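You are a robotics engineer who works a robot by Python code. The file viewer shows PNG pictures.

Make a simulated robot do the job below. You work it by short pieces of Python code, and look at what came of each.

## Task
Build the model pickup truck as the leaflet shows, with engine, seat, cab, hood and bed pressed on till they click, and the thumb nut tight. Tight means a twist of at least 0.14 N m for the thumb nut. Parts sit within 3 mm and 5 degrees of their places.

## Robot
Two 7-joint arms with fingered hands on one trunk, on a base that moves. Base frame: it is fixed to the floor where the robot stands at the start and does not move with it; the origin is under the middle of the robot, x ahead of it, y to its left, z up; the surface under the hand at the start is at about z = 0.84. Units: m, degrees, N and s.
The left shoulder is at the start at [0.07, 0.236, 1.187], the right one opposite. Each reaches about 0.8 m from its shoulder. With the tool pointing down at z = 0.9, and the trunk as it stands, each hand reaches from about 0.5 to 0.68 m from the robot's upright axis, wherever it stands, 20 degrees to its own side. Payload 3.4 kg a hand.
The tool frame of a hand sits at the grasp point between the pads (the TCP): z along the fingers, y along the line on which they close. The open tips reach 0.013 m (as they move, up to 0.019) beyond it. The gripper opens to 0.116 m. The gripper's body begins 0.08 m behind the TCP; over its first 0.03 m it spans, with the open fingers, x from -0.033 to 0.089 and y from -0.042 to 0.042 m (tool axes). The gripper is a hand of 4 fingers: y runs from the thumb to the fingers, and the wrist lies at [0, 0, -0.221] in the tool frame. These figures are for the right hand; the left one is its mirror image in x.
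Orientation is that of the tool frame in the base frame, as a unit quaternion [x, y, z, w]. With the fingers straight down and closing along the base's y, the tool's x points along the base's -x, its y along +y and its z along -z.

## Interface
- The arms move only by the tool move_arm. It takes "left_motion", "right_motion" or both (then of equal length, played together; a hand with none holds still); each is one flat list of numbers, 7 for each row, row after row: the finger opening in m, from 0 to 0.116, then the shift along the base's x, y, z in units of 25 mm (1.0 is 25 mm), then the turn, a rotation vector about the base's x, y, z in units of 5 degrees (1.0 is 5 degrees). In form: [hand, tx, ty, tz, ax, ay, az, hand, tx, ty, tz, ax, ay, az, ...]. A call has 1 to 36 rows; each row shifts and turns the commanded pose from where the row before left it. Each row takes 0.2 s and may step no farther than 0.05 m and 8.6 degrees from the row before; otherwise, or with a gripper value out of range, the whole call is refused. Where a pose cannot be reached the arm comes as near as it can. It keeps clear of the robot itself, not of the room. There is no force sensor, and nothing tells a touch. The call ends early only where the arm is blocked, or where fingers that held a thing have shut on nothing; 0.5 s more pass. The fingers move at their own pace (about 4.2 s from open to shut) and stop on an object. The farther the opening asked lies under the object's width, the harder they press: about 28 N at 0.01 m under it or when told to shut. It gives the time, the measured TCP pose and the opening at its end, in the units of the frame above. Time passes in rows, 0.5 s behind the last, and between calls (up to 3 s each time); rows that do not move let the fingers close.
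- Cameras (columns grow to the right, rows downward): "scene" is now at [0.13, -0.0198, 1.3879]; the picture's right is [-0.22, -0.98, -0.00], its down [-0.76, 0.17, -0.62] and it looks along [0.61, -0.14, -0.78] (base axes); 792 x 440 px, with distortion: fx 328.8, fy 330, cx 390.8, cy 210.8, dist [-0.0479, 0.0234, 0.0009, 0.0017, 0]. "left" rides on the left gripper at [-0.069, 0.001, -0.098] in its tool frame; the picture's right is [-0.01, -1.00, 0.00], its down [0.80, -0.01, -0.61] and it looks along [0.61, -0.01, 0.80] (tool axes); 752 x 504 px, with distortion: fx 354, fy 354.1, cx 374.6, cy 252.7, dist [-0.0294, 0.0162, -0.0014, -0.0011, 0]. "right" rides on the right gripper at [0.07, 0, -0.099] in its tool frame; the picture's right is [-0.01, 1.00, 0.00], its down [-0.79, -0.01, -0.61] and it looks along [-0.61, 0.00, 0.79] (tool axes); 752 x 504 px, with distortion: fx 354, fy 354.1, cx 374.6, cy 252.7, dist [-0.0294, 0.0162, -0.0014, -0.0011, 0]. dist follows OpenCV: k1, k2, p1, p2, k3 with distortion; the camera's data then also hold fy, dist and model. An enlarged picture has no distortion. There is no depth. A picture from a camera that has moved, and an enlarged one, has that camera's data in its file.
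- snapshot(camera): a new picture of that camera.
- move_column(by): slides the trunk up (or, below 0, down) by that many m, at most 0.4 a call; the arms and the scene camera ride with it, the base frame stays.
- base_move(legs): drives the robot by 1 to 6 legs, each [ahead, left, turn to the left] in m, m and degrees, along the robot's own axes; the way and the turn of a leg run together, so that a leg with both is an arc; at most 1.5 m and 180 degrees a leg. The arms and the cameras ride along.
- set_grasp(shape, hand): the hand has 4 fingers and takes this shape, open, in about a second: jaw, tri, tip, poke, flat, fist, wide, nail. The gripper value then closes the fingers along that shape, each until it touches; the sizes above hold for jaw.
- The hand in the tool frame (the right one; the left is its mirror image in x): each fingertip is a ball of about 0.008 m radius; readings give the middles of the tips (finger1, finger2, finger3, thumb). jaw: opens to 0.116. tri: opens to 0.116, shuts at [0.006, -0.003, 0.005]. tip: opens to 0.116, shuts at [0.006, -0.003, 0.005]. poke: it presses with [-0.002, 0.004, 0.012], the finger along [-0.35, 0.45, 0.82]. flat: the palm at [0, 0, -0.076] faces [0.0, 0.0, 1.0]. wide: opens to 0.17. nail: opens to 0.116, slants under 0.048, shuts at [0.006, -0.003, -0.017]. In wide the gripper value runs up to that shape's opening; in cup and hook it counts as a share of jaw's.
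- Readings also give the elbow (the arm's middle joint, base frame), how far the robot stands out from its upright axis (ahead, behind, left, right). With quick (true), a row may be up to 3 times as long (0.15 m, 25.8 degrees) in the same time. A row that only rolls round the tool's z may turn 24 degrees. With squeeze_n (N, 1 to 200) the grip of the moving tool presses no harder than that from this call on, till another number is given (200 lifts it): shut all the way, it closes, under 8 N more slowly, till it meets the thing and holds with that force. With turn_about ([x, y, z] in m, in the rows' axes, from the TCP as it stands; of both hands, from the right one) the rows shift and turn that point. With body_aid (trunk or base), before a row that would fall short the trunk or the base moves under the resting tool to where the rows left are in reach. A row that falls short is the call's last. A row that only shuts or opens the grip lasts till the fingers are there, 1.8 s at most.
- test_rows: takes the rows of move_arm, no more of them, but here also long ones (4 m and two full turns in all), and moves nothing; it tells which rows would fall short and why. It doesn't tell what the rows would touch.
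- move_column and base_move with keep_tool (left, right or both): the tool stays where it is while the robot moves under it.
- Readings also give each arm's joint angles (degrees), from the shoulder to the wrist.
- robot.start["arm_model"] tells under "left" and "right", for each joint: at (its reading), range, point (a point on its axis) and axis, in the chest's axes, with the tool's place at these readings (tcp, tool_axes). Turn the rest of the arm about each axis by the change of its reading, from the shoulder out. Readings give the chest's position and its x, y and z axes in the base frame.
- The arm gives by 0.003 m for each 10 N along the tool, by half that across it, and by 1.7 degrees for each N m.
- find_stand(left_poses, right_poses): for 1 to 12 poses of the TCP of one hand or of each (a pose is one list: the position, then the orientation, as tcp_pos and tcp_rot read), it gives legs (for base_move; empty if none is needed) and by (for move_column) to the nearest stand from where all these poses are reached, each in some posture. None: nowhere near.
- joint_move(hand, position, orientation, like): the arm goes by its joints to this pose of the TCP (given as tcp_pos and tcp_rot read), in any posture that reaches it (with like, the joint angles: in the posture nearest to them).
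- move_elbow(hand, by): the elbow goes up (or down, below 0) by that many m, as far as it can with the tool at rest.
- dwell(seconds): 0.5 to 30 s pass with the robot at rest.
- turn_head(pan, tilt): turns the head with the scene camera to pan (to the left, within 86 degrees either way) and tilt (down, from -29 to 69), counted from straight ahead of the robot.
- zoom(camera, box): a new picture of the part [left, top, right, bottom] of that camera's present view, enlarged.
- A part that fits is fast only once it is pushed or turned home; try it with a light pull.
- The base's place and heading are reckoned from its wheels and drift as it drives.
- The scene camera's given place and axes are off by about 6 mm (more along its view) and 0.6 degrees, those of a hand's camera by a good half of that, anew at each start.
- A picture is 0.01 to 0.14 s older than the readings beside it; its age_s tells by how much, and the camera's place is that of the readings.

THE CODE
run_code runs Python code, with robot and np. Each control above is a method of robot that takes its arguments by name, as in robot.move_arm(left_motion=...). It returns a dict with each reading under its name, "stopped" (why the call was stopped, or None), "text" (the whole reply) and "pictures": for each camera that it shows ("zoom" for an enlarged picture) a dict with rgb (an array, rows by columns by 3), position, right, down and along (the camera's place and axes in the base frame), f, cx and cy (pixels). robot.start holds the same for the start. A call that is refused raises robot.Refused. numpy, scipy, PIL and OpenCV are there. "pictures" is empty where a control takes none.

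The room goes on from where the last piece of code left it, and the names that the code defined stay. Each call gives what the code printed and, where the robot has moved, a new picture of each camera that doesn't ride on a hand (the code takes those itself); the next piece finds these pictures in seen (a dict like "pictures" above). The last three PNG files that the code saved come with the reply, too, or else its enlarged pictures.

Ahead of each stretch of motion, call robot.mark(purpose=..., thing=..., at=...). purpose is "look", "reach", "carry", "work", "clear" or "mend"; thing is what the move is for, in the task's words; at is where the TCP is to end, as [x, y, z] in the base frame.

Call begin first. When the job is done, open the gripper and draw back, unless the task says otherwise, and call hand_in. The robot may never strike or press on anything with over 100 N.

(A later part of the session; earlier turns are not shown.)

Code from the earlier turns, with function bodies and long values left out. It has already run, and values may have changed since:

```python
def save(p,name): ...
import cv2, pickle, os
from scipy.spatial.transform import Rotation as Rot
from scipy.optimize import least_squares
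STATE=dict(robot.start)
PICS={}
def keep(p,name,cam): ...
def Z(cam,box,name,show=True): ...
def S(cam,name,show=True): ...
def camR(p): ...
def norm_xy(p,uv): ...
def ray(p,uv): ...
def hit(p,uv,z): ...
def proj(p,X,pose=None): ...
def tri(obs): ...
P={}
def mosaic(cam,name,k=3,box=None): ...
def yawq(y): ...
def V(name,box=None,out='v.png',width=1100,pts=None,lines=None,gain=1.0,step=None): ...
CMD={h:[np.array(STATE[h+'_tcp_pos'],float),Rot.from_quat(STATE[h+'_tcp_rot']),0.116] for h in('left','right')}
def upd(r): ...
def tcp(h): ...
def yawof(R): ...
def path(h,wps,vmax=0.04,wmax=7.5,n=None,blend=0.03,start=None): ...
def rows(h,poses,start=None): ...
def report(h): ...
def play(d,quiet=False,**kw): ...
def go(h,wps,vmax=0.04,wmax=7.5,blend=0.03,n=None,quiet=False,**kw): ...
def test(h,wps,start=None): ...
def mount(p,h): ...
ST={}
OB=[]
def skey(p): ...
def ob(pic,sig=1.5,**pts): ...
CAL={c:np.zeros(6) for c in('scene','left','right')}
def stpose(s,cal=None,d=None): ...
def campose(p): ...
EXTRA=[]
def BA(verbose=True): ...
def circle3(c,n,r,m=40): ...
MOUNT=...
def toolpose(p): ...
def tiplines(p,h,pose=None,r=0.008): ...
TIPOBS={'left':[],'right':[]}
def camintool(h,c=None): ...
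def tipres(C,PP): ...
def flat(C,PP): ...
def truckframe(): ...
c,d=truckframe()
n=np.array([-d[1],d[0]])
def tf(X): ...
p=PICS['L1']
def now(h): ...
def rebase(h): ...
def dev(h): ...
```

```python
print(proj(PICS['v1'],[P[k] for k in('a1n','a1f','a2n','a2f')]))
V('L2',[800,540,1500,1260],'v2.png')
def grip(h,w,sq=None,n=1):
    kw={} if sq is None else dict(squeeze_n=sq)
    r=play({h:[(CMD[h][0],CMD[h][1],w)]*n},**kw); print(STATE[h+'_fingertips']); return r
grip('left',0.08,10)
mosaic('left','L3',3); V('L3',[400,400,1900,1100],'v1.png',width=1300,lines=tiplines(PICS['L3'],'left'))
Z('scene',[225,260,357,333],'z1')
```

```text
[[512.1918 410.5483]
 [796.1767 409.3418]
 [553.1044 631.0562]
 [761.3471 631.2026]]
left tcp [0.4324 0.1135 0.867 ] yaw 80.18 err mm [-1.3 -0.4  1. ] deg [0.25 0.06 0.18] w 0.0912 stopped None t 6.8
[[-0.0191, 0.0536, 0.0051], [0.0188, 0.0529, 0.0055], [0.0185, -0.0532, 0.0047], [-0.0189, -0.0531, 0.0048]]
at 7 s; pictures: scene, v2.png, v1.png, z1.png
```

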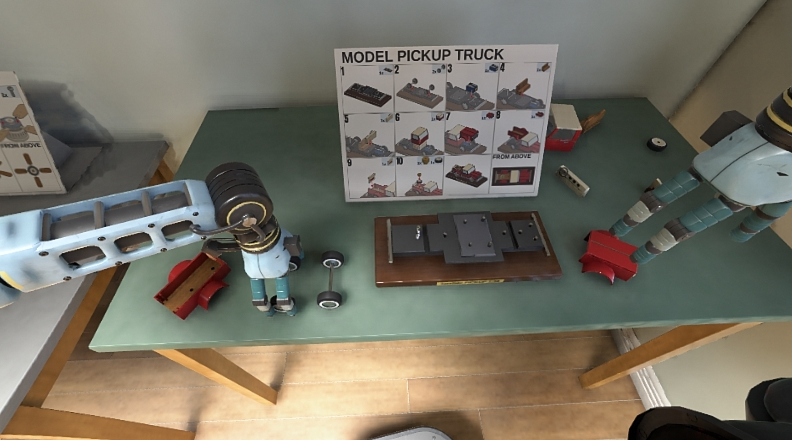

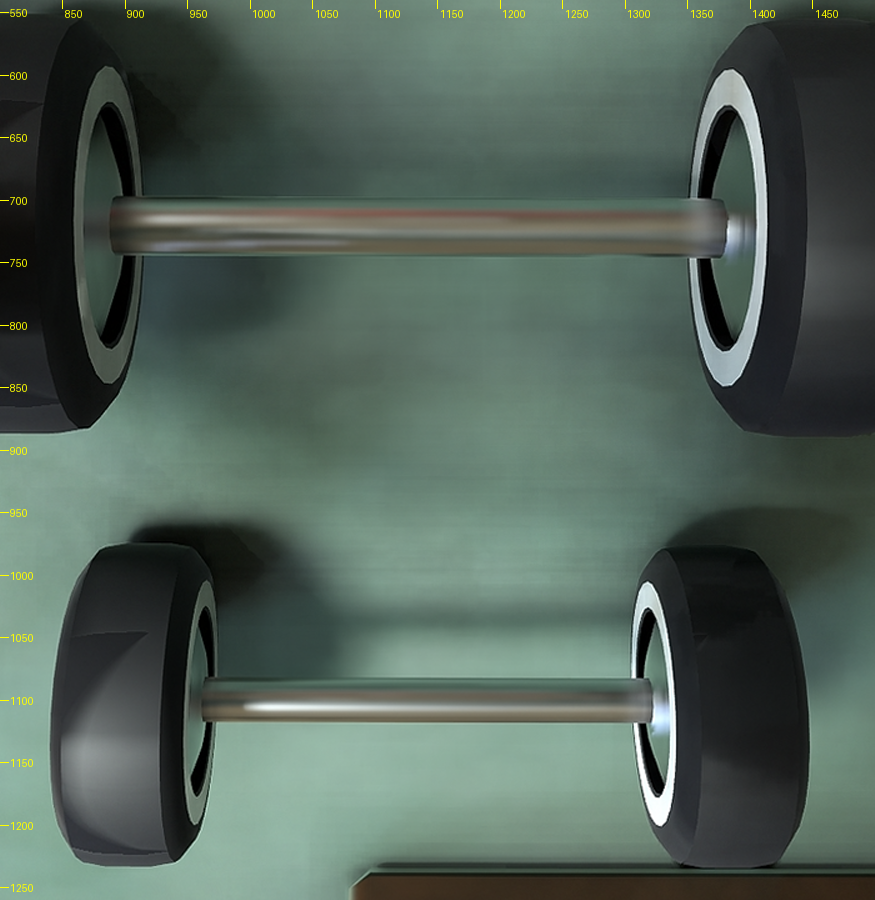

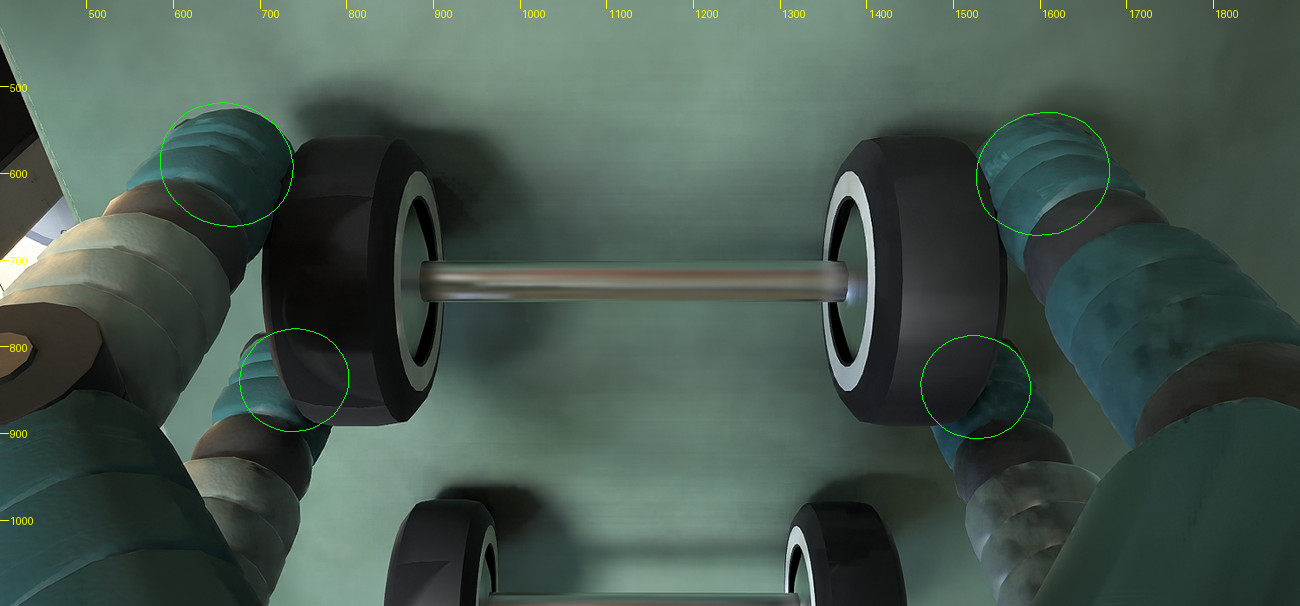

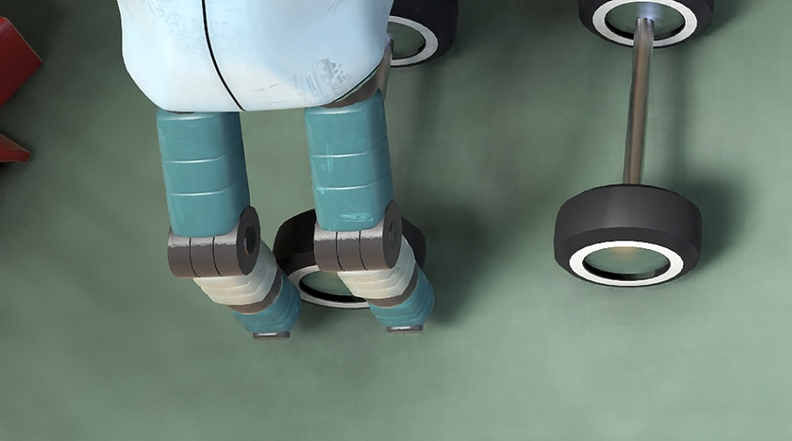

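```python
ob('v2',a1n=(109,225),a1f=(728,227),a2n=(201,701),a2f=(654,703))
BA()
TR={}
def setframe():
    c,d=truckframe(); n=np.array([-d[1],d[0]])
    S_={'stud':0,'bed':.05,'seatN':.0906,'seatF':.0906,'dashN':.1246,'dashF':.1246,'engR':.1596,'engF':.1896,'hoodN':.2131,'hoodF':.2131}
    s0_=np.mean([(P[k][:2]-c)@d-v for k,v in S_.items()])
    TR['o']=np.r_[c+d*s0_,np.mean([P[k][2] for k in('bed','engR','engF','hoodN','hoodF')])-0.0075]; TR['yaw']=np.degrees(np.arctan2(d[1],d[0])); print(TR)
setframe()
def W(s,t=0,z=0): return TR['o']+Rot.from_euler('z',TR['yaw'],degrees=True).apply(np.array([s,t,z],float).T/1000)
def tf(X): return np.round(Rot.from_euler('z',-TR['yaw'],degrees=True).apply(np.array(X)-TR['o'])*1000,1)
t,Q=toolpose('L2'); A1=Q.T@((P['a1n']+P['a1f'])/2-t); print(A1,Q.T@(P['a1f']-P['a1n']),P['a1n'],P['a1f'],P['a2n'],P['a2f'])
for uv in[(360,258),(379,328),(295,39)]: print('wing',tf(hit(PICS['sB'],uv,TR['o'][2])))
Rt=yawq(TR['yaw']+180); tgt=W(14.65,0,-5)-Rt.apply(A1); print(tgt)
robot.mark(purpose='carry',thing='rear axle',at=list(tgt))
go('left',[(CMD['left'][0]*[1,1,0]+[0,0,.955],),(tgt*[1,1,0]+[0,0,.955],Rt),(tgt+[0,0,.031],)],blend=0.02,vmax=0.035)
dev('left')
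mosaic('left','L4',3); p=PICS['L4']; t,Q=toolpose(p)
V('L4',[600,300,1700,1400],'v1.png',pts=proj(p,[P[k] for k in list(P)[:14]]+[t+Q@(A1+[0,s,0]) for s in(.0312,-.0312)]))
```

```text
chi2 39.391695023074085 n 89
scene [-2.38 -2.15  5.18] [ 0.141 -0.707  0.015] +- [2.14 2.59 1.03] [0.24 0.19 0.11]
left [-0.74 -3.62 -8.63] [-0.017 -0.018 -0.052] +- [0.41 0.47 0.36] [0.1  0.11 0.11]
right [-0.27 -1.71 -0.41] [ 0.142 -0.159  0.278] +- [0.4  0.59 0.36] [0.17 0.12 0.12]
('scene', np.float64(0.13), np.float64(-0.0198), np.float64(1.3879)) [ 0.07  0.04 -0.02] [ 0.024 -0.011  0.008]
('left', np.float64(0.4756), np.float64(-0.0689), np.float64(1.2236)) [0.17 0.06 0.08] [-0.007 -0.025 -0.017]
('right', np.float64(0.206), np.float64(-0.3859), np.float64(1.1809)) [-0.02  0.03 -0.09] [ 0.006  0.006 -0.008]
('left', np.float64(0.4365), np.float64(0.1784), np.float64(1.0831)) [-0.19 -0.26  0.22] [-0.041  0.024  0.019]
('scene', np.float64(0.1299), np.float64(-0.0187), np.float64(1.3884)) [-0.05 -0.04  0.02] [-0.02   0.009 -0.004]
('left', np.float64(0.4439), np.float64(0.1815), np.float64(0.9643)) [ 0.02  0.16 -0.21] [ 0.015 -0.002 -0.01 ]
{'o': array([ 0.4559, -0.1319,  0.8855]), 'yaw': np.float64(-99.78211302702)}
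[-0.0003 -0.0003  0.0068] [-0.0002 -0.0622  0.0003] [0.4028 0.119  0.8595] [0.4641 0.1085 0.8594] [0.3913 0.0398 0.859 ] [0.4525 0.0293 0.8591]
wing [146.3 -30.5   0. ]
wing [145.8 -54.6   0. ]
wing [146.4  53.8   0. ]
[ 0.4531 -0.1466  0.8873]
left tcp [ 0.4522 -0.1495  0.9175] yaw 80.02 err mm [-0.9 -2.9 -0.8] deg [ 0.18  0.15 -0.2 ] w 0.0913 stopped None t 10.0
left at [ 0.454  -0.1479  0.9176] dev mm [ 0.94 -1.29 -0.72] deg [ 0.05  0.08 -0.13]
at 10 s; pictures: scene, v1.png
```

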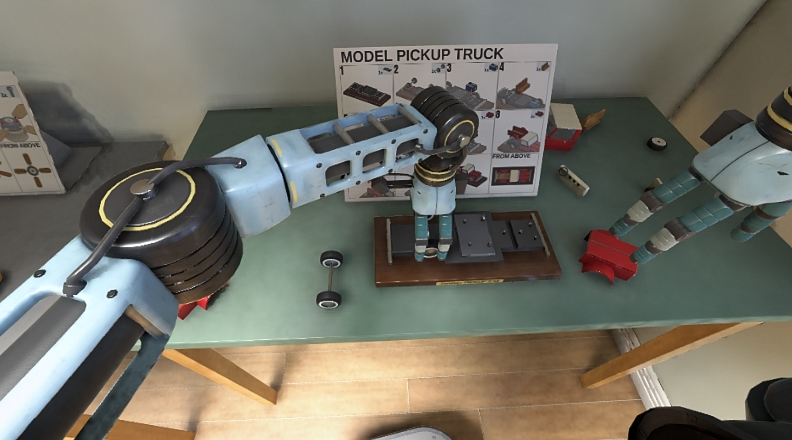

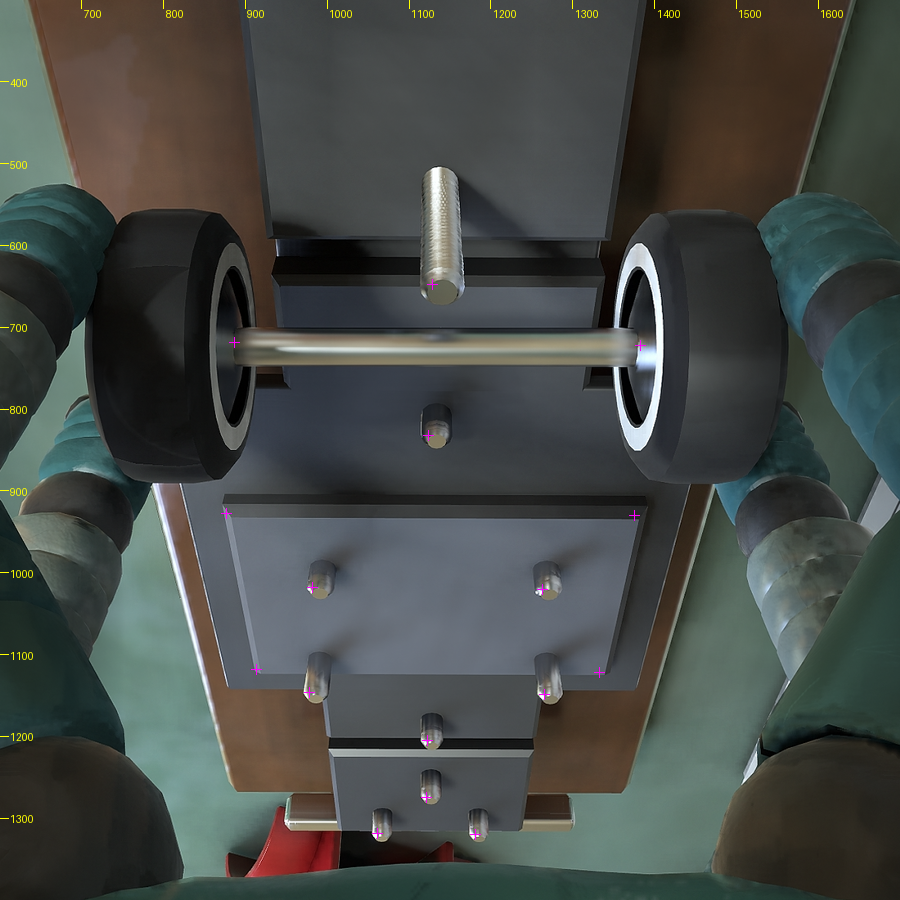

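```python
V('L4',[840,560,1440,960],'v1.png',width=1350); V('L4',[840,900,1440,1350],'v2.png',width=1350)
```

```text
at 10 s; pictures: v1.png, v2.png
```

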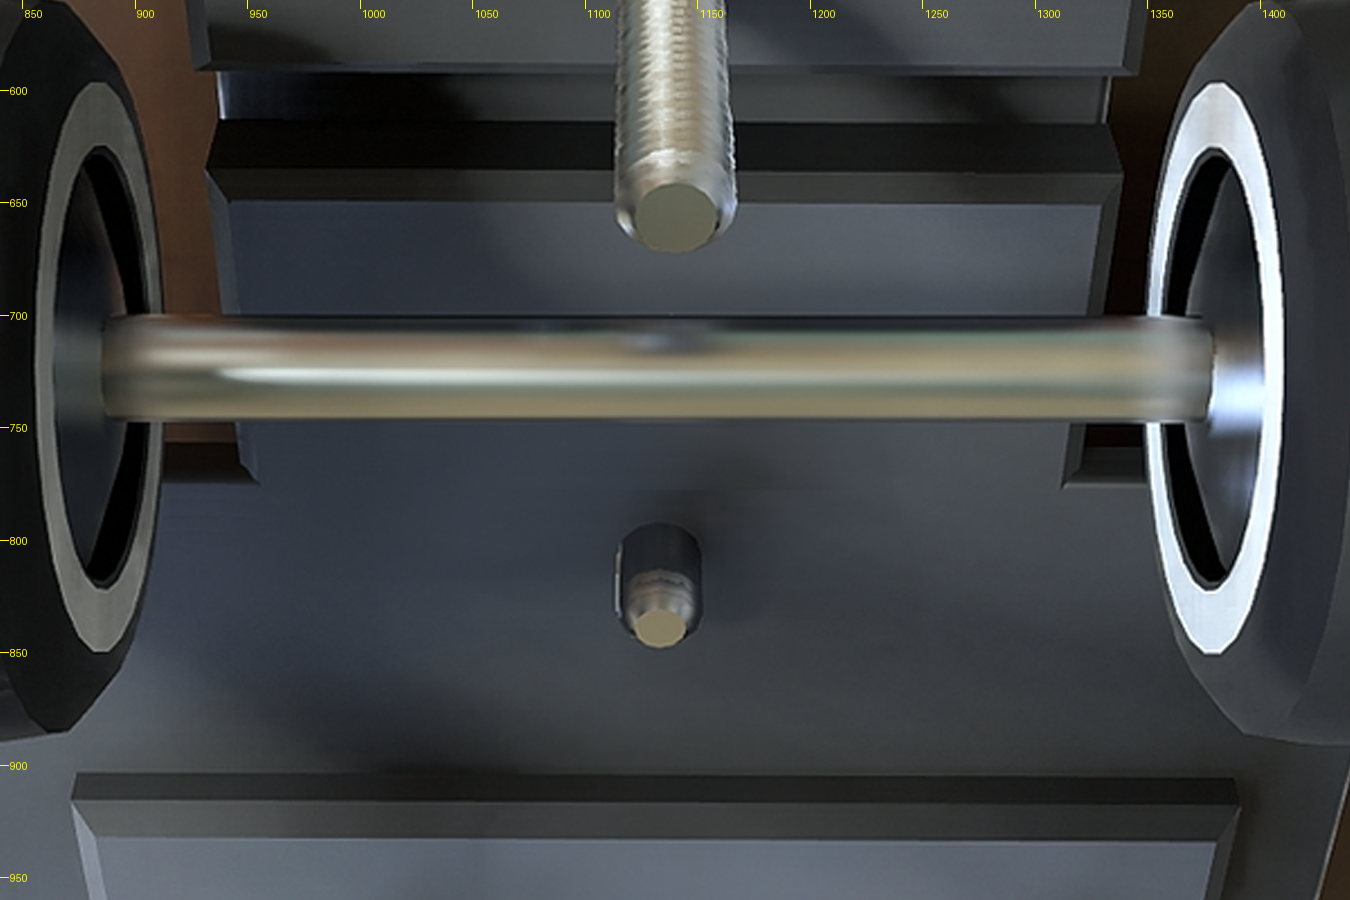

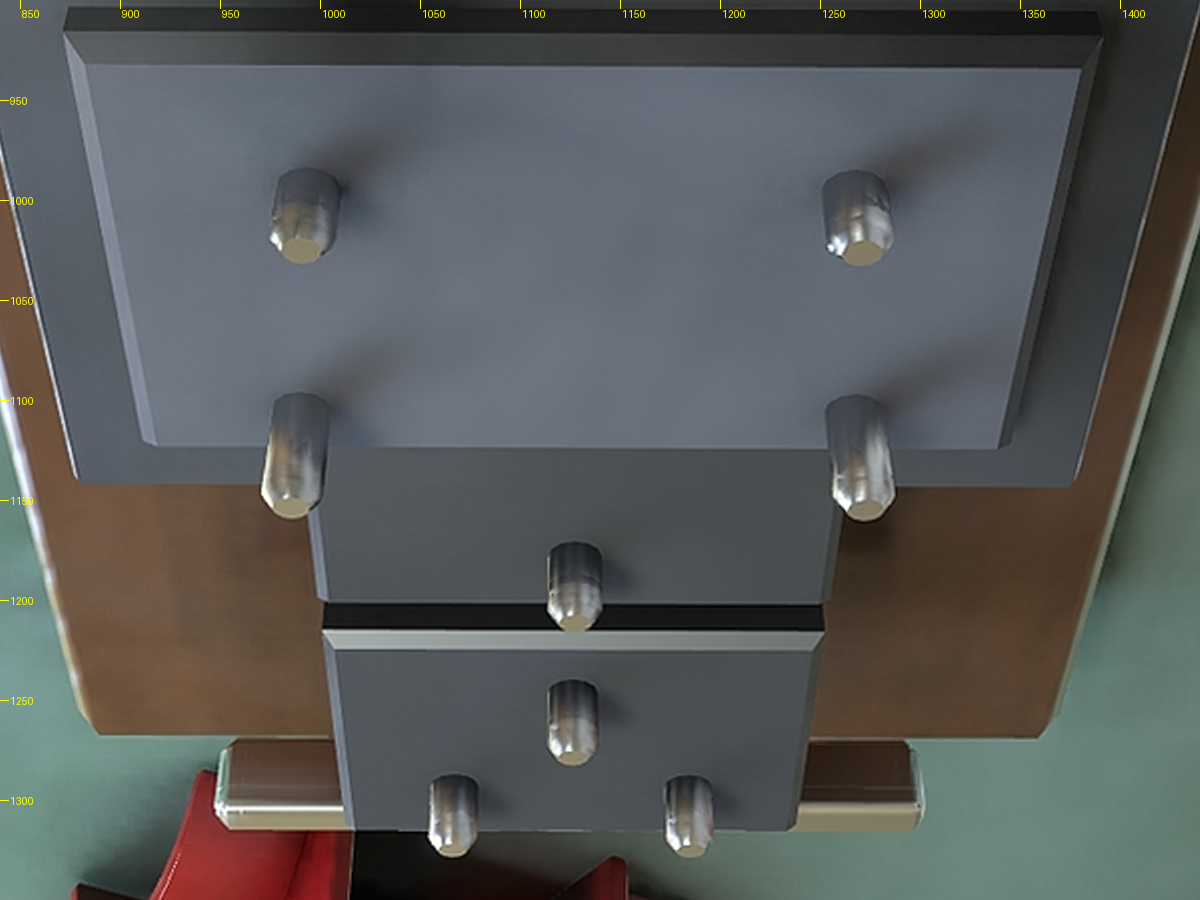

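```python
import inspect
ob('v1',stud=(676,218),bed=(659,628))
ob('v2',plNR=(86,64),plFR=(1081,68),plNF=(157,446),plFF=(998,449),seatN=(301,251),seatF=(861,253),dashN=(290,508),dashF=(865,511),engR=(575,623),engF=(573,759),hoodN=(452,851),hoodF=(690,852))
SIG_ST=np.r_[[.0007]*3,[.001]*3]
def BA(verbose=True):
    cnt={}
    for o in OB: cnt[o[0]]=cnt.get(o[0],0)+1
    names=[n for n in cnt if cnt[n]>1]; obs=[o for o in OB if o[0] in names]; keys=list({o[1]:1 for o in obs})
    for n in names:
        A=np.zeros((3,3));b=np.zeros(3)
        for o in obs:
            if o[0]==n:
                c,R=stpose(ST[o[1]]); d=R@[o[2],o[3],1]; d/=np.linalg.norm(d); M=np.eye(3)-np.outer(d,d); A+=M;b+=M@c
        P[n]=np.linalg.solve(A+1e-9*np.eye(3),b)
    cams=list(CAL); x0=np.concatenate([CAL[c] for c in cams]+[ST[k]['d'] for k in keys]+[P[n] for n in names])
    by={k:[o for o in obs if o[1]==k] for k in keys}
    idx={k:np.array([names.index(o[0]) for o in by[k]]) for k in keys}; xy={k:np.array([o[2:5] for o in by[k]]) for k in keys}
    def un(x): return dict(zip(cams,x[:18].reshape(3,6))),dict(zip(keys,x[18:18+6*len(keys)].reshape(-1,6))),x[18+6*len(keys):].reshape(-1,3)
    def f(x):
        C,D,X=un(x); r=[]
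        for k in keys:
            o,R=stpose(ST[k],C[ST[k]['cam']],D[k]); c=(X[idx[k]]-o)@R
            r.append(((c[:,:2]/c[:,2:]-xy[k][:,:2])/xy[k][:,2:]).ravel())
        for k in keys: r.append(D[k]/SIG_ST)
        for c in cams: r.append(C[c]/(np.r_[.005,.005,.008,[.009]*3]*(1 if c=='scene' else .6)))
        PP=dict(zip(names,X))
        for e in EXTRA: r.append(np.atleast_1d(e(C,PP)))
        return np.concatenate(r)
    s=least_squares(f,x0,x_scale=1e-3); C,D,X=un(s.x)
    for c in cams: CAL[c]=C[c].copy()
    for k in keys: ST[k]['d']=D[k].copy()
    for n,x in zip(names,X): P[n]=x.copy()
    cov=np.linalg.inv(s.jac.T@s.jac); sd=np.sqrt(np.diag(cov))
    print('chi2',2*s.cost,'n',len(s.fun)-len(x0))
    for i,c in enumerate(cams): print(c,np.round(CAL[c][:3]*1e3,2),np.round(np.degrees(CAL[c][3:]),3),'+-',np.round(sd[6*i:6*i+3]*1e3,2),np.round(np.degrees(sd[6*i+3:6*i+6]),2))
    i=0
    for k in keys:
        if verbose: print(k[0],np.array(k[1:4]),np.round(D[k][:3]*1e3,2),np.round(np.degrees(D[k][3:]),3))
        for o in by[k]:
            e=s.fun[i:i+2]; i+=2
            if np.abs(e).max()>2.5: print('  big',o[0],k[0],np.array(k[1:4]),e)
    return names
BA(); setframe()
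for k in list(P)[:14]: print(k,tf(P[k]))
p=PICS['v1']
for uv in[(229,200),(1103,205),(211,65),(1124,69)]: print(tf(hit(p,uv,TR['o'][2])))
def pair(p,a,b,L,dz=0):
    """two points at equal height, a known distance apart"""
    from scipy.optimize import brentq
    z=brentq(lambda z:np.linalg.norm(hit(p,a,z)-hit(p,b,z+dz))-L,0.5,campose(p)[0][2]-0.01); return hit(p,a,z),hit(p,b,z+dz)
a,b=pair(p,(99,366),(1215,368),np.linalg.norm(P['a1f']-P['a1n'])); print(tf(a),tf(b))
print(tf(toolpose(p)[0]))
```

```text
chi2 48.75346772050304 n 117
scene [-1.92 -2.51  4.95] [ 0.158 -0.713 -0.091] +- [2.27 2.77 1.26] [0.25 0.19 0.12]
left [-1.12 -3.69 -8.6 ] [-0.     0.125 -0.028] +- [0.42 0.44 0.37] [0.1  0.12 0.11]
right [-0.12 -2.01 -0.46] [-0.048 -0.218  0.151] +- [0.45 0.61 0.36] [0.18 0.14 0.13]
scene [ 0.13   -0.0198  1.3879] [ 0.2   0.14 -0.21] [ 0.027 -0.002  0.01 ]
left [ 0.4756 -0.0689  1.2236] [0.46 0.06 0.24] [-0.011 -0.021 -0.025]
right [ 0.206  -0.3859  1.1809] [ 0.12 -0.18 -0.25] [-0.003 -0.002 -0.011]
left [0.4365 0.1784 1.0831] [-0.27 -0.44  0.63] [-0.031  0.026  0.032]
scene [ 0.1299 -0.0187  1.3884] [-0.13 -0.11  0.21] [-0.022 -0.001 -0.003]
left [0.4439 0.1815 0.9643] [ 0.27  0.1  -0.33] [ 0.001 -0.002 -0.01 ]
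left [ 0.4653 -0.0795  1.0152] [-0.65  0.44 -0.29] [ 0.013 -0.004 -0.002]
{'o': array([ 0.4564, -0.1325,  0.886 ]), 'yaw': np.float64(-99.74584310842901)}
stud [ 0.1  0.1 33.1]
bed [49.8 -0.1  7.6]
seatN [ 90.7 -25.1  11.5]
seatF [90.6 25.  11.6]
dashN [124.5 -28.1  15.6]
dashF [124.9  28.   15.5]
engR [159.5   0.    7.5]
engF [189.6   0.1   7.5]
hoodN [213.  -15.    7.4]
hoodF [213.   15.    7.5]
plNR [ 74.4 -43.3   4.6]
plNF [131.1 -43.4   4.5]
plFR [74.2 43.6  4.6]
plFF [132.   43.8   3.9]
[ 19.5 -28.3   0. ]
[19.5 28.6  0. ]
[  9.6 -28.5   0. ]
[ 9.5 28.7  0. ]
[ 15.4 -31.9  24.4] [15.1 30.6 24.4]
[15.3 -0.5 31.3]
at 10 s; pictures: none, as the robot has not moved
```

```python
def Wd(s,t=0,z=0): return W(s,t,z)-TR['o']
c0=CMD['left'][0].copy()
go('left',[(c0+Wd(-.7,.65,-4),),(c0+Wd(-.7,.65,-29.4),)],vmax=0.008)
dev('left')
mosaic('left','L5',3,[200,100,560,470]); p=PICS['L5']
V('L5',None,'v1.png',pts=proj(p,[P[k] for k in list(P)[:14]]+[W(14.55,s,-5) for s in(31.2,-31.2)]))
```

```text
left tcp [ 0.4541 -0.1471  0.8881] yaw 80.02 err mm [ 0.3 -1.  -0.8] deg [ 0.18  0.15 -0.2 ] w 0.0913 stopped None t 11.7
left at [ 0.4538 -0.1463  0.8885] dev mm [ 0.01 -0.25 -0.35] deg [ 0.06  0.04 -0.07]
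at 12 s; pictures: scene, v1.png
```

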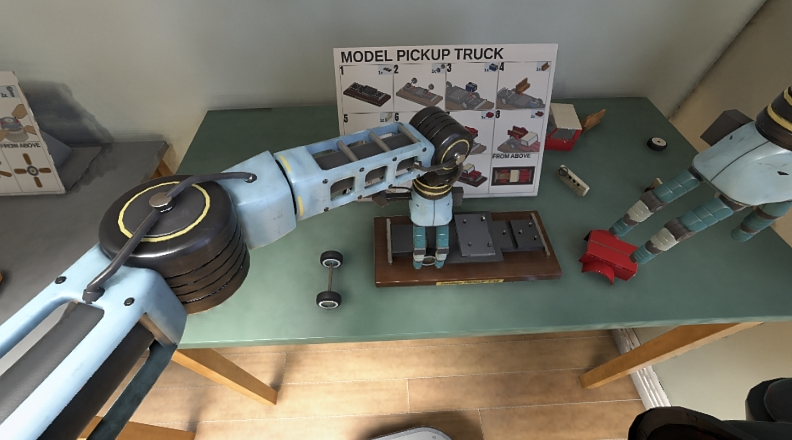

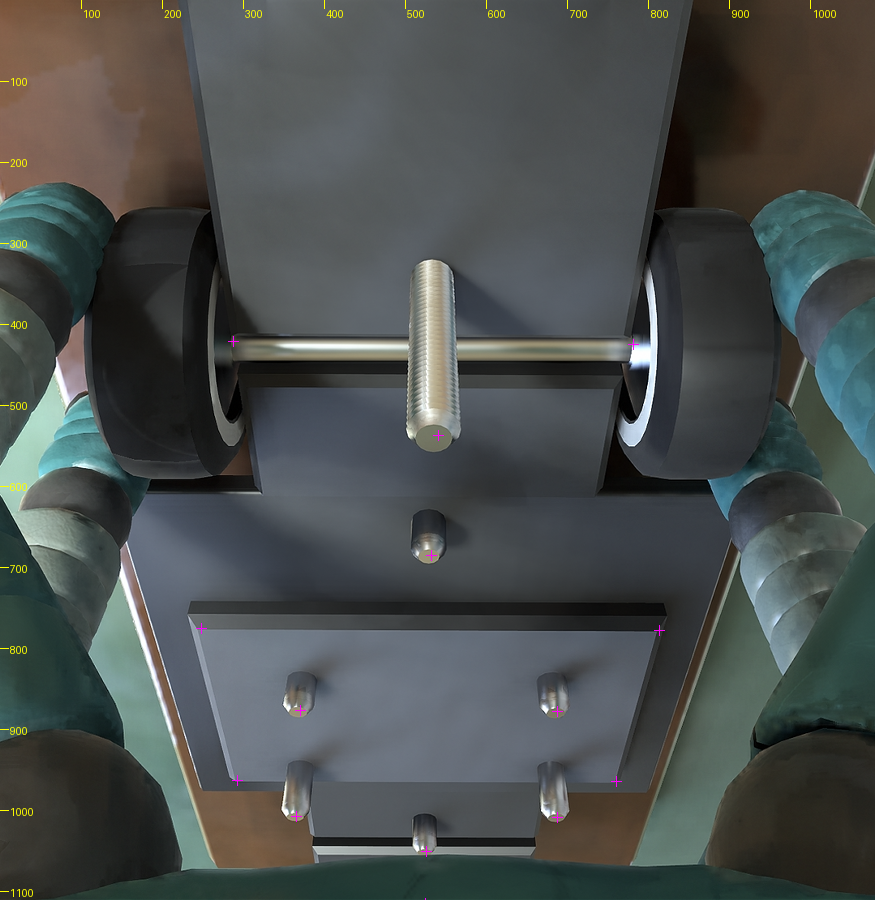

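```python
ob('v1',stud=(433,437),bed=(428,556),seatN=(298,711),seatF=(556,712),dashN=(294,816),dashF=(556,817))
robot.mark(purpose='clear',thing='rear axle',at=[0.30,0.38,1.03])
grip('left',0.108)
c0=CMD['left'][0].copy()
wl=[(c0+[0,0,.075],),([0.30,0.38,1.03],yawq(130))]
wr=[([0.422,0.0345,0.985],yawq(80))]
pl=path('left',wl); rebase('right'); pr=path('right',wr)
k=8
pr=[tuple(CMD['right'])]*k+pr; n=max(len(pl),len(pr)); pl+=[pl[-1]]*(n-len(pl)); pr+=[pr[-1]]*(n-len(pr))
print(n,min(np.linalg.norm(a[0][:2]-b[0][:2]) for a,b in zip(pl,pr)))
r=robot.test_rows(left_motion=rows('left',pl),right_motion=rows('right',pr)); print(r['text'])
```

```text
left tcp [ 0.4541 -0.1472  0.8881] yaw 80.02 err mm [ 0.3 -1.1 -0.8] deg [ 0.16 -0.01 -0.2 ] w 0.1097 stopped None t 12.8
[[-0.0188, 0.0616, 0.005], [0.0193, 0.0617, 0.0043], [0.0188, -0.0622, 0.0048], [-0.0193, -0.0627, 0.0052]]
right rebase by [0.56 0.79 0.06] [-0.04  0.08  0.22]
21 0.29864540396906686
every row is in reach
left fingertips at the last pose, as now bent (base frame): [[0.239, 0.353, 1.026], [0.263, 0.324, 1.026], [0.359, 0.404, 1.026], [0.335, 0.433, 1.026]]
right fingertips at the last pose, as now bent (base frame): [[0.352, 0.028, 0.981], [0.359, 0.065, 0.981], [0.489, 0.042, 0.981], [0.482, 0.005, 0.981]]
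at 13 s; pictures: scene
```

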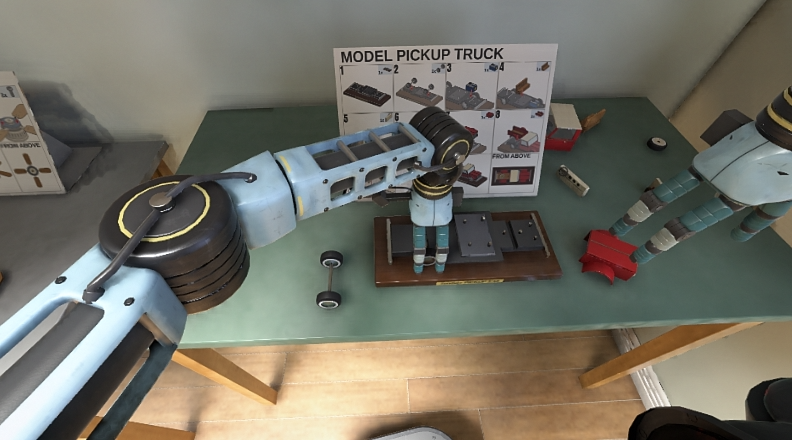

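```python
wl=[(c0+[0,0,.075],),([0.30,0.38,1.03],yawq(130),0.116)]
go('left',wl)
mosaic('left','L6',3); mosaic('scene','S2',6,[365,195,575,295])
robot.mark(purpose='reach',thing='front axle',at=[0.422,0.0345,0.866])
go('right',wr); dev('right')
mosaic('right','R1',3); mosaic('scene','S3',6,[530,90,700,295])
V('L6',None,'v1.png');V('R1',None,'v2.png',pts=proj(PICS['R1'],[P['a2n'],P['a2f']]));V('S3',None,'v3.png')
```

```text
left tcp [0.2999 0.3775 1.0316] yaw -230.41 err mm [-0.1 -2.5  1.6] deg [-0.06  0.15 -0.41] w 0.1154 stopped None t 17.0
right tcp [0.4203 0.0364 0.9868] yaw 79.77 err mm [-1.7  1.9  1.8] deg [ 0.31 -0.19 -0.23] w 0.116 stopped None t 22.2
right at [0.4196 0.0343 0.9871] dev mm [-2.43 -0.21  2.12] deg [ 0.15 -0.18 -0.24]
at 22 s; pictures: scene, v1.png, v2.png, v3.png
```

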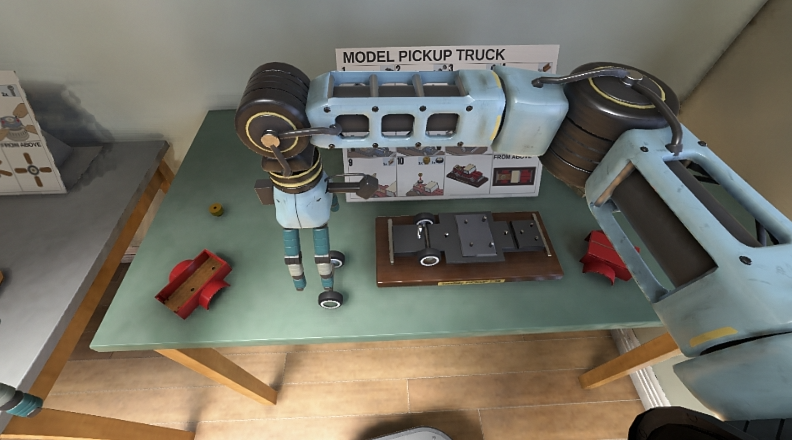

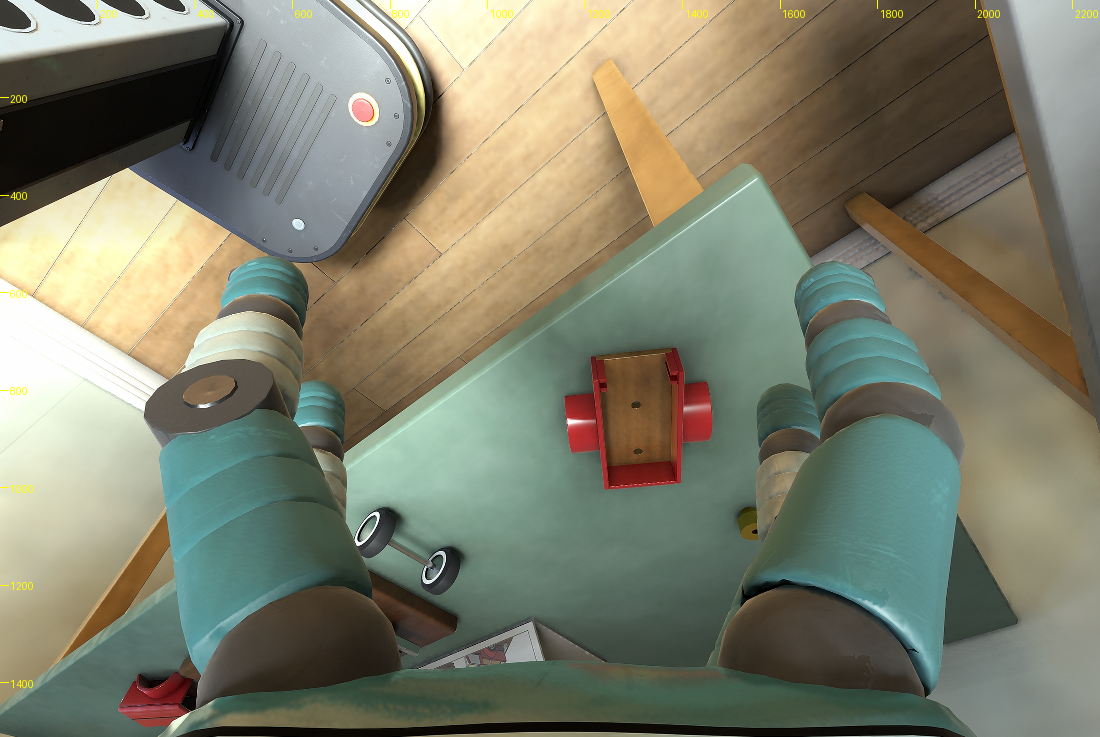

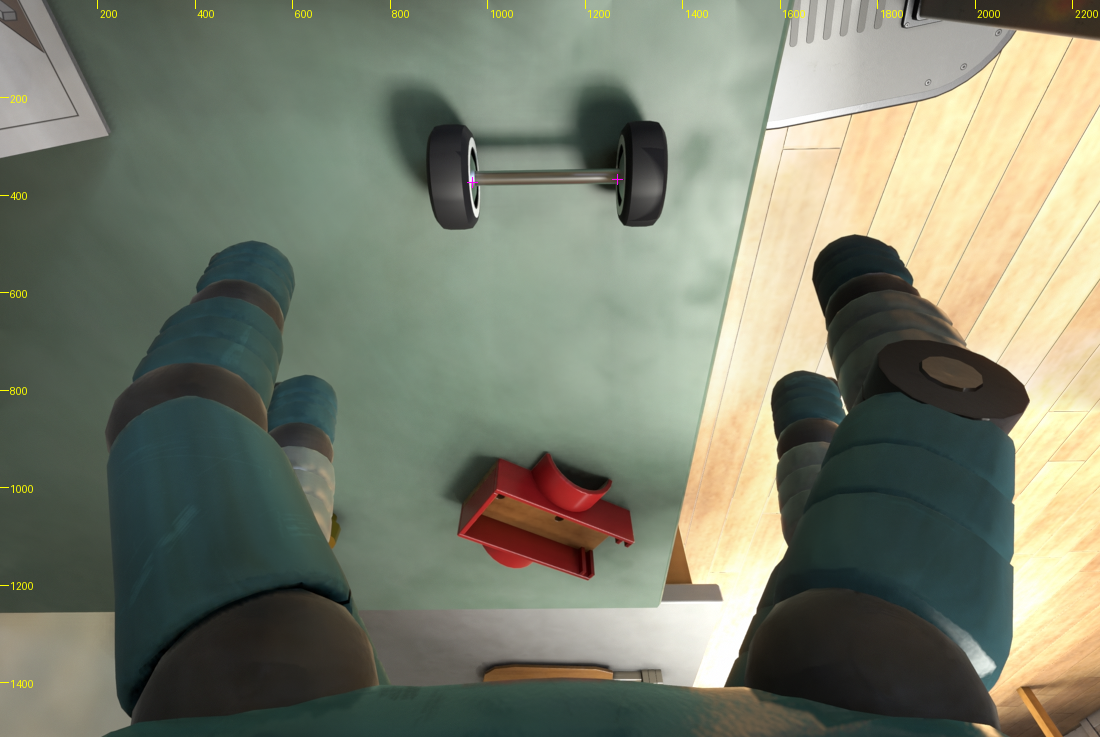

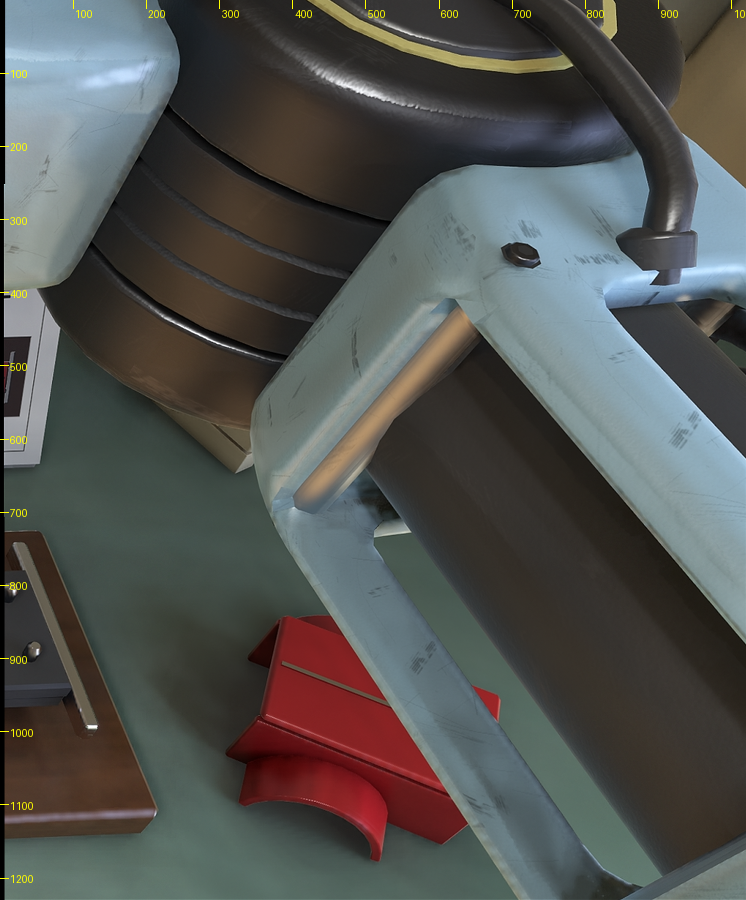

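```python
ob('v2',sig=1,a2f=(472,178),a2n=(621,176),p9BL=(78,115))
V('LEAF',None,'vx.png',width=1470); ob('vx',p9BL=(130,850)); os.remove('vx.png')
V('R1',[900,900,1340,1220],'v1.png',gain=1.4); V('L6',[1130,690,1490,1020],'v2.png',gain=1.3); V('S1',[430,730,720,980],'v3.png',gain=1.2)
```

```text
at 22 s; pictures: v1.png, v2.png, v3.png
```

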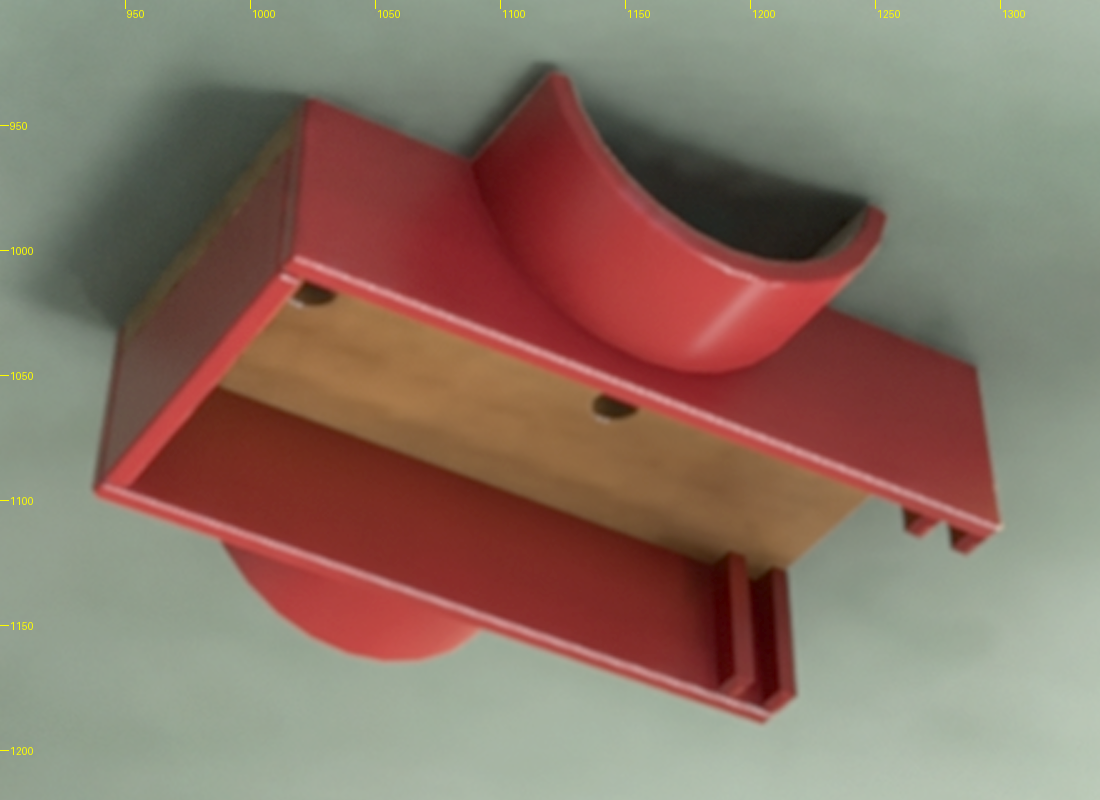

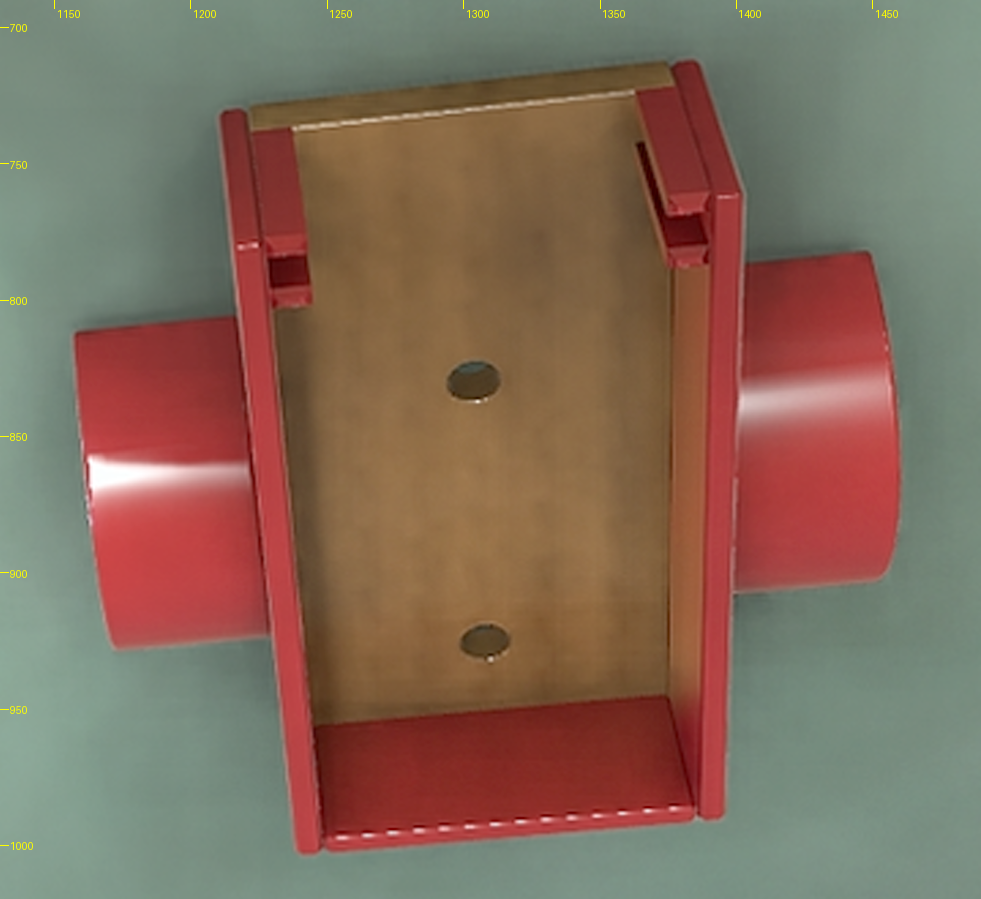

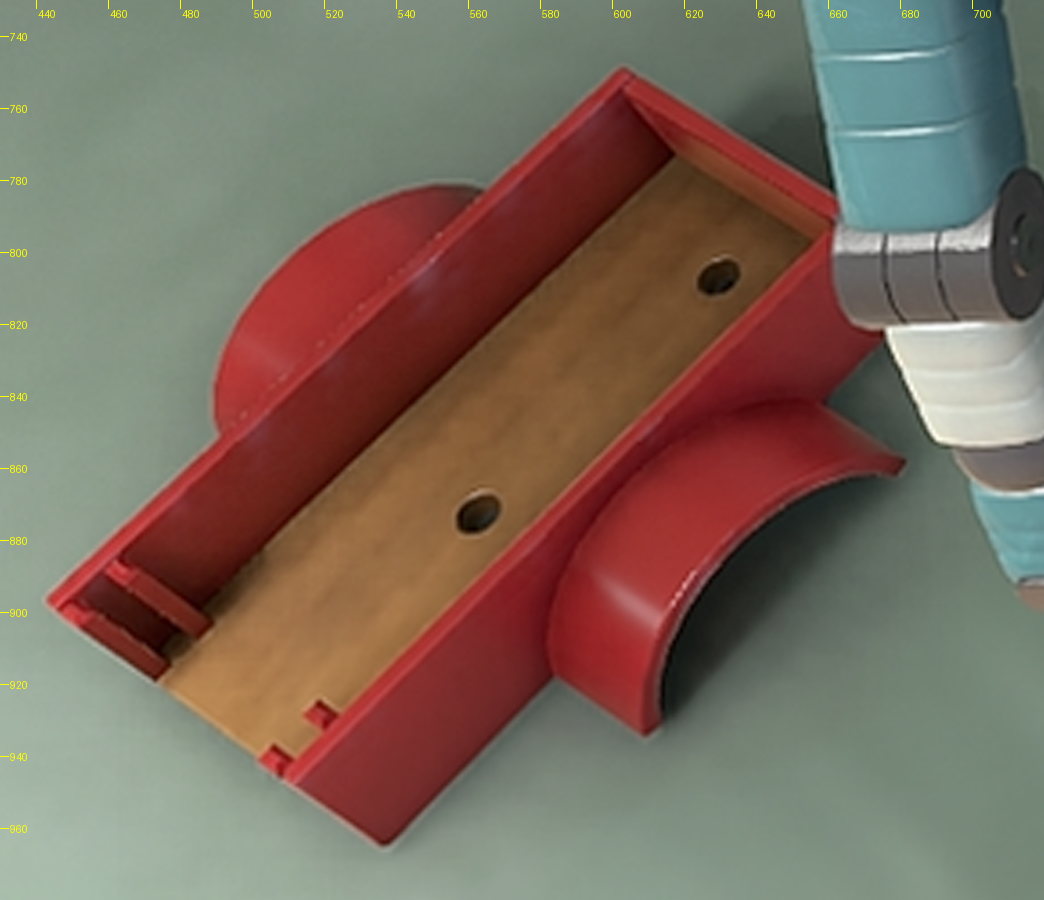

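```python
ob('v3',sig=2.5,bh1=(479,512),bh2=(719,276),bRL=(47,601),bFL=(624,68),bRR=(301,783))
ob('v2',sig=2.5,bh1=(474,382),bh2=(485,641),bRL=(744,197),bRR=(235,246),bFL=(725,818),bFR=(297,853))
ob('v1',sig=2.5,bh1=(615,407),bRR=(1002,527),bRL=(766,722),bFL=(94,491),bFR=(296,257))
BA(); setframe()
for k in('bh1','bh2','bRL','bRR','bFL','bFR','a2n','a2f'): print(k,P[k])
t,Q=toolpose('R1'); CMD['right'][0]=t; CMD['right'][1]=Rot.from_matrix(Q)
a2=(P['a2n']+P['a2f'])/2; v=P['a2f']-P['a2n']; ya=np.degrees(np.arctan2(v[1],v[0]))+90; print(t,a2,ya)
go('right',[(a2+[0,0,.06],yawq(ya)),(a2+[0,0,.0075],)],vmax=0.025); dev('right')
mosaic('right','R2',3,[120,130,640,470]); p=PICS['R2']
V('R2',None,'v1.png',width=1400,lines=tiplines(p,'right'),pts=proj(p,[P['a2n'],P['a2f']])); print(proj(PICS['v1'],[P['a2n'],P['a2f']]))
```

```text
chi2 71.56706429274199 n 148
scene [-3.1  -5.71  4.92] [-0.125 -0.599 -0.047] +- [1.98 2.18 1.03] [0.19 0.16 0.09]
left [-1.02 -3.57 -8.64] [-0.016  0.088 -0.   ] +- [0.36 0.41 0.36] [0.09 0.1  0.1 ]
right [ 0.12 -1.92 -0.25] [-0.04  -0.312  0.157] +- [0.41 0.53 0.35] [0.14 0.12 0.1 ]
scene [ 0.13   -0.0198  1.3879] [ 0.11 -0.14 -0.51] [0.006 0.01  0.015]
left [ 0.4756 -0.0689  1.2236] [ 0.43 -0.23  0.3 ] [-0.027 -0.02  -0.022]
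right [ 0.206  -0.3859  1.1809] [-0.09 -0.1  -0.28] [ 0.005  0.01  -0.007]
left [0.4365 0.1784 1.0831] [-0.28 -0.45  0.83] [-0.019  0.021  0.026]
scene [ 0.1299 -0.0187  1.3884] [0.01 0.18 0.55] [-0.001 -0.01  -0.01 ]
left [0.4439 0.1815 0.9643] [ 0.28  0.21 -0.32] [ 0.003 -0.001 -0.01 ]
left [ 0.4653 -0.0795  1.0152] [-0.91  0.16 -0.27] [ 0.012 -0.002  0.004]
left [ 0.465  -0.0779  0.9862] [ 0.31 -0.18  0.07] [-0.008  0.003 -0.015]
right [ 0.4066 -0.0344  1.0856] [ 0.53  0.81 -0.39] [ 0.014 -0.017 -0.009]
left [0.2564 0.4327 1.1281] [-0.4  -0.25  0.02] [-0.02   0.004  0.009]
{'o': array([ 0.4562, -0.1329,  0.8862]), 'yaw': np.float64(-99.78715364302191)}
bh1 [0.4627 0.2864 0.8444]
bh2 [0.4998 0.2529 0.844 ]
bRL [0.4493 0.338  0.8661]
bRR [0.4097 0.2941 0.8658]
bFL [0.5322 0.2636 0.8652]
bFR [0.4918 0.22   0.8656]
a2n [0.3912 0.039  0.8583]
a2f [0.4529 0.0281 0.8583]
[0.4201 0.0351 0.9868] [0.4221 0.0335 0.8583] 80.0039273792159
right tcp [0.4229 0.0344 0.8653] yaw 80.02 err mm [ 0.8  0.9 -0.5] deg [0.09 0.07 0.02] w 0.116 stopped None t 24.3
right at [0.422  0.0322 0.8655] dev mm [-0.01 -1.29 -0.33] deg [-0.09  0.06  0.03]
[[913.0889 276.094 ]
 [452.01   281.186 ]]
at 24 s; pictures: scene, v1.png
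```

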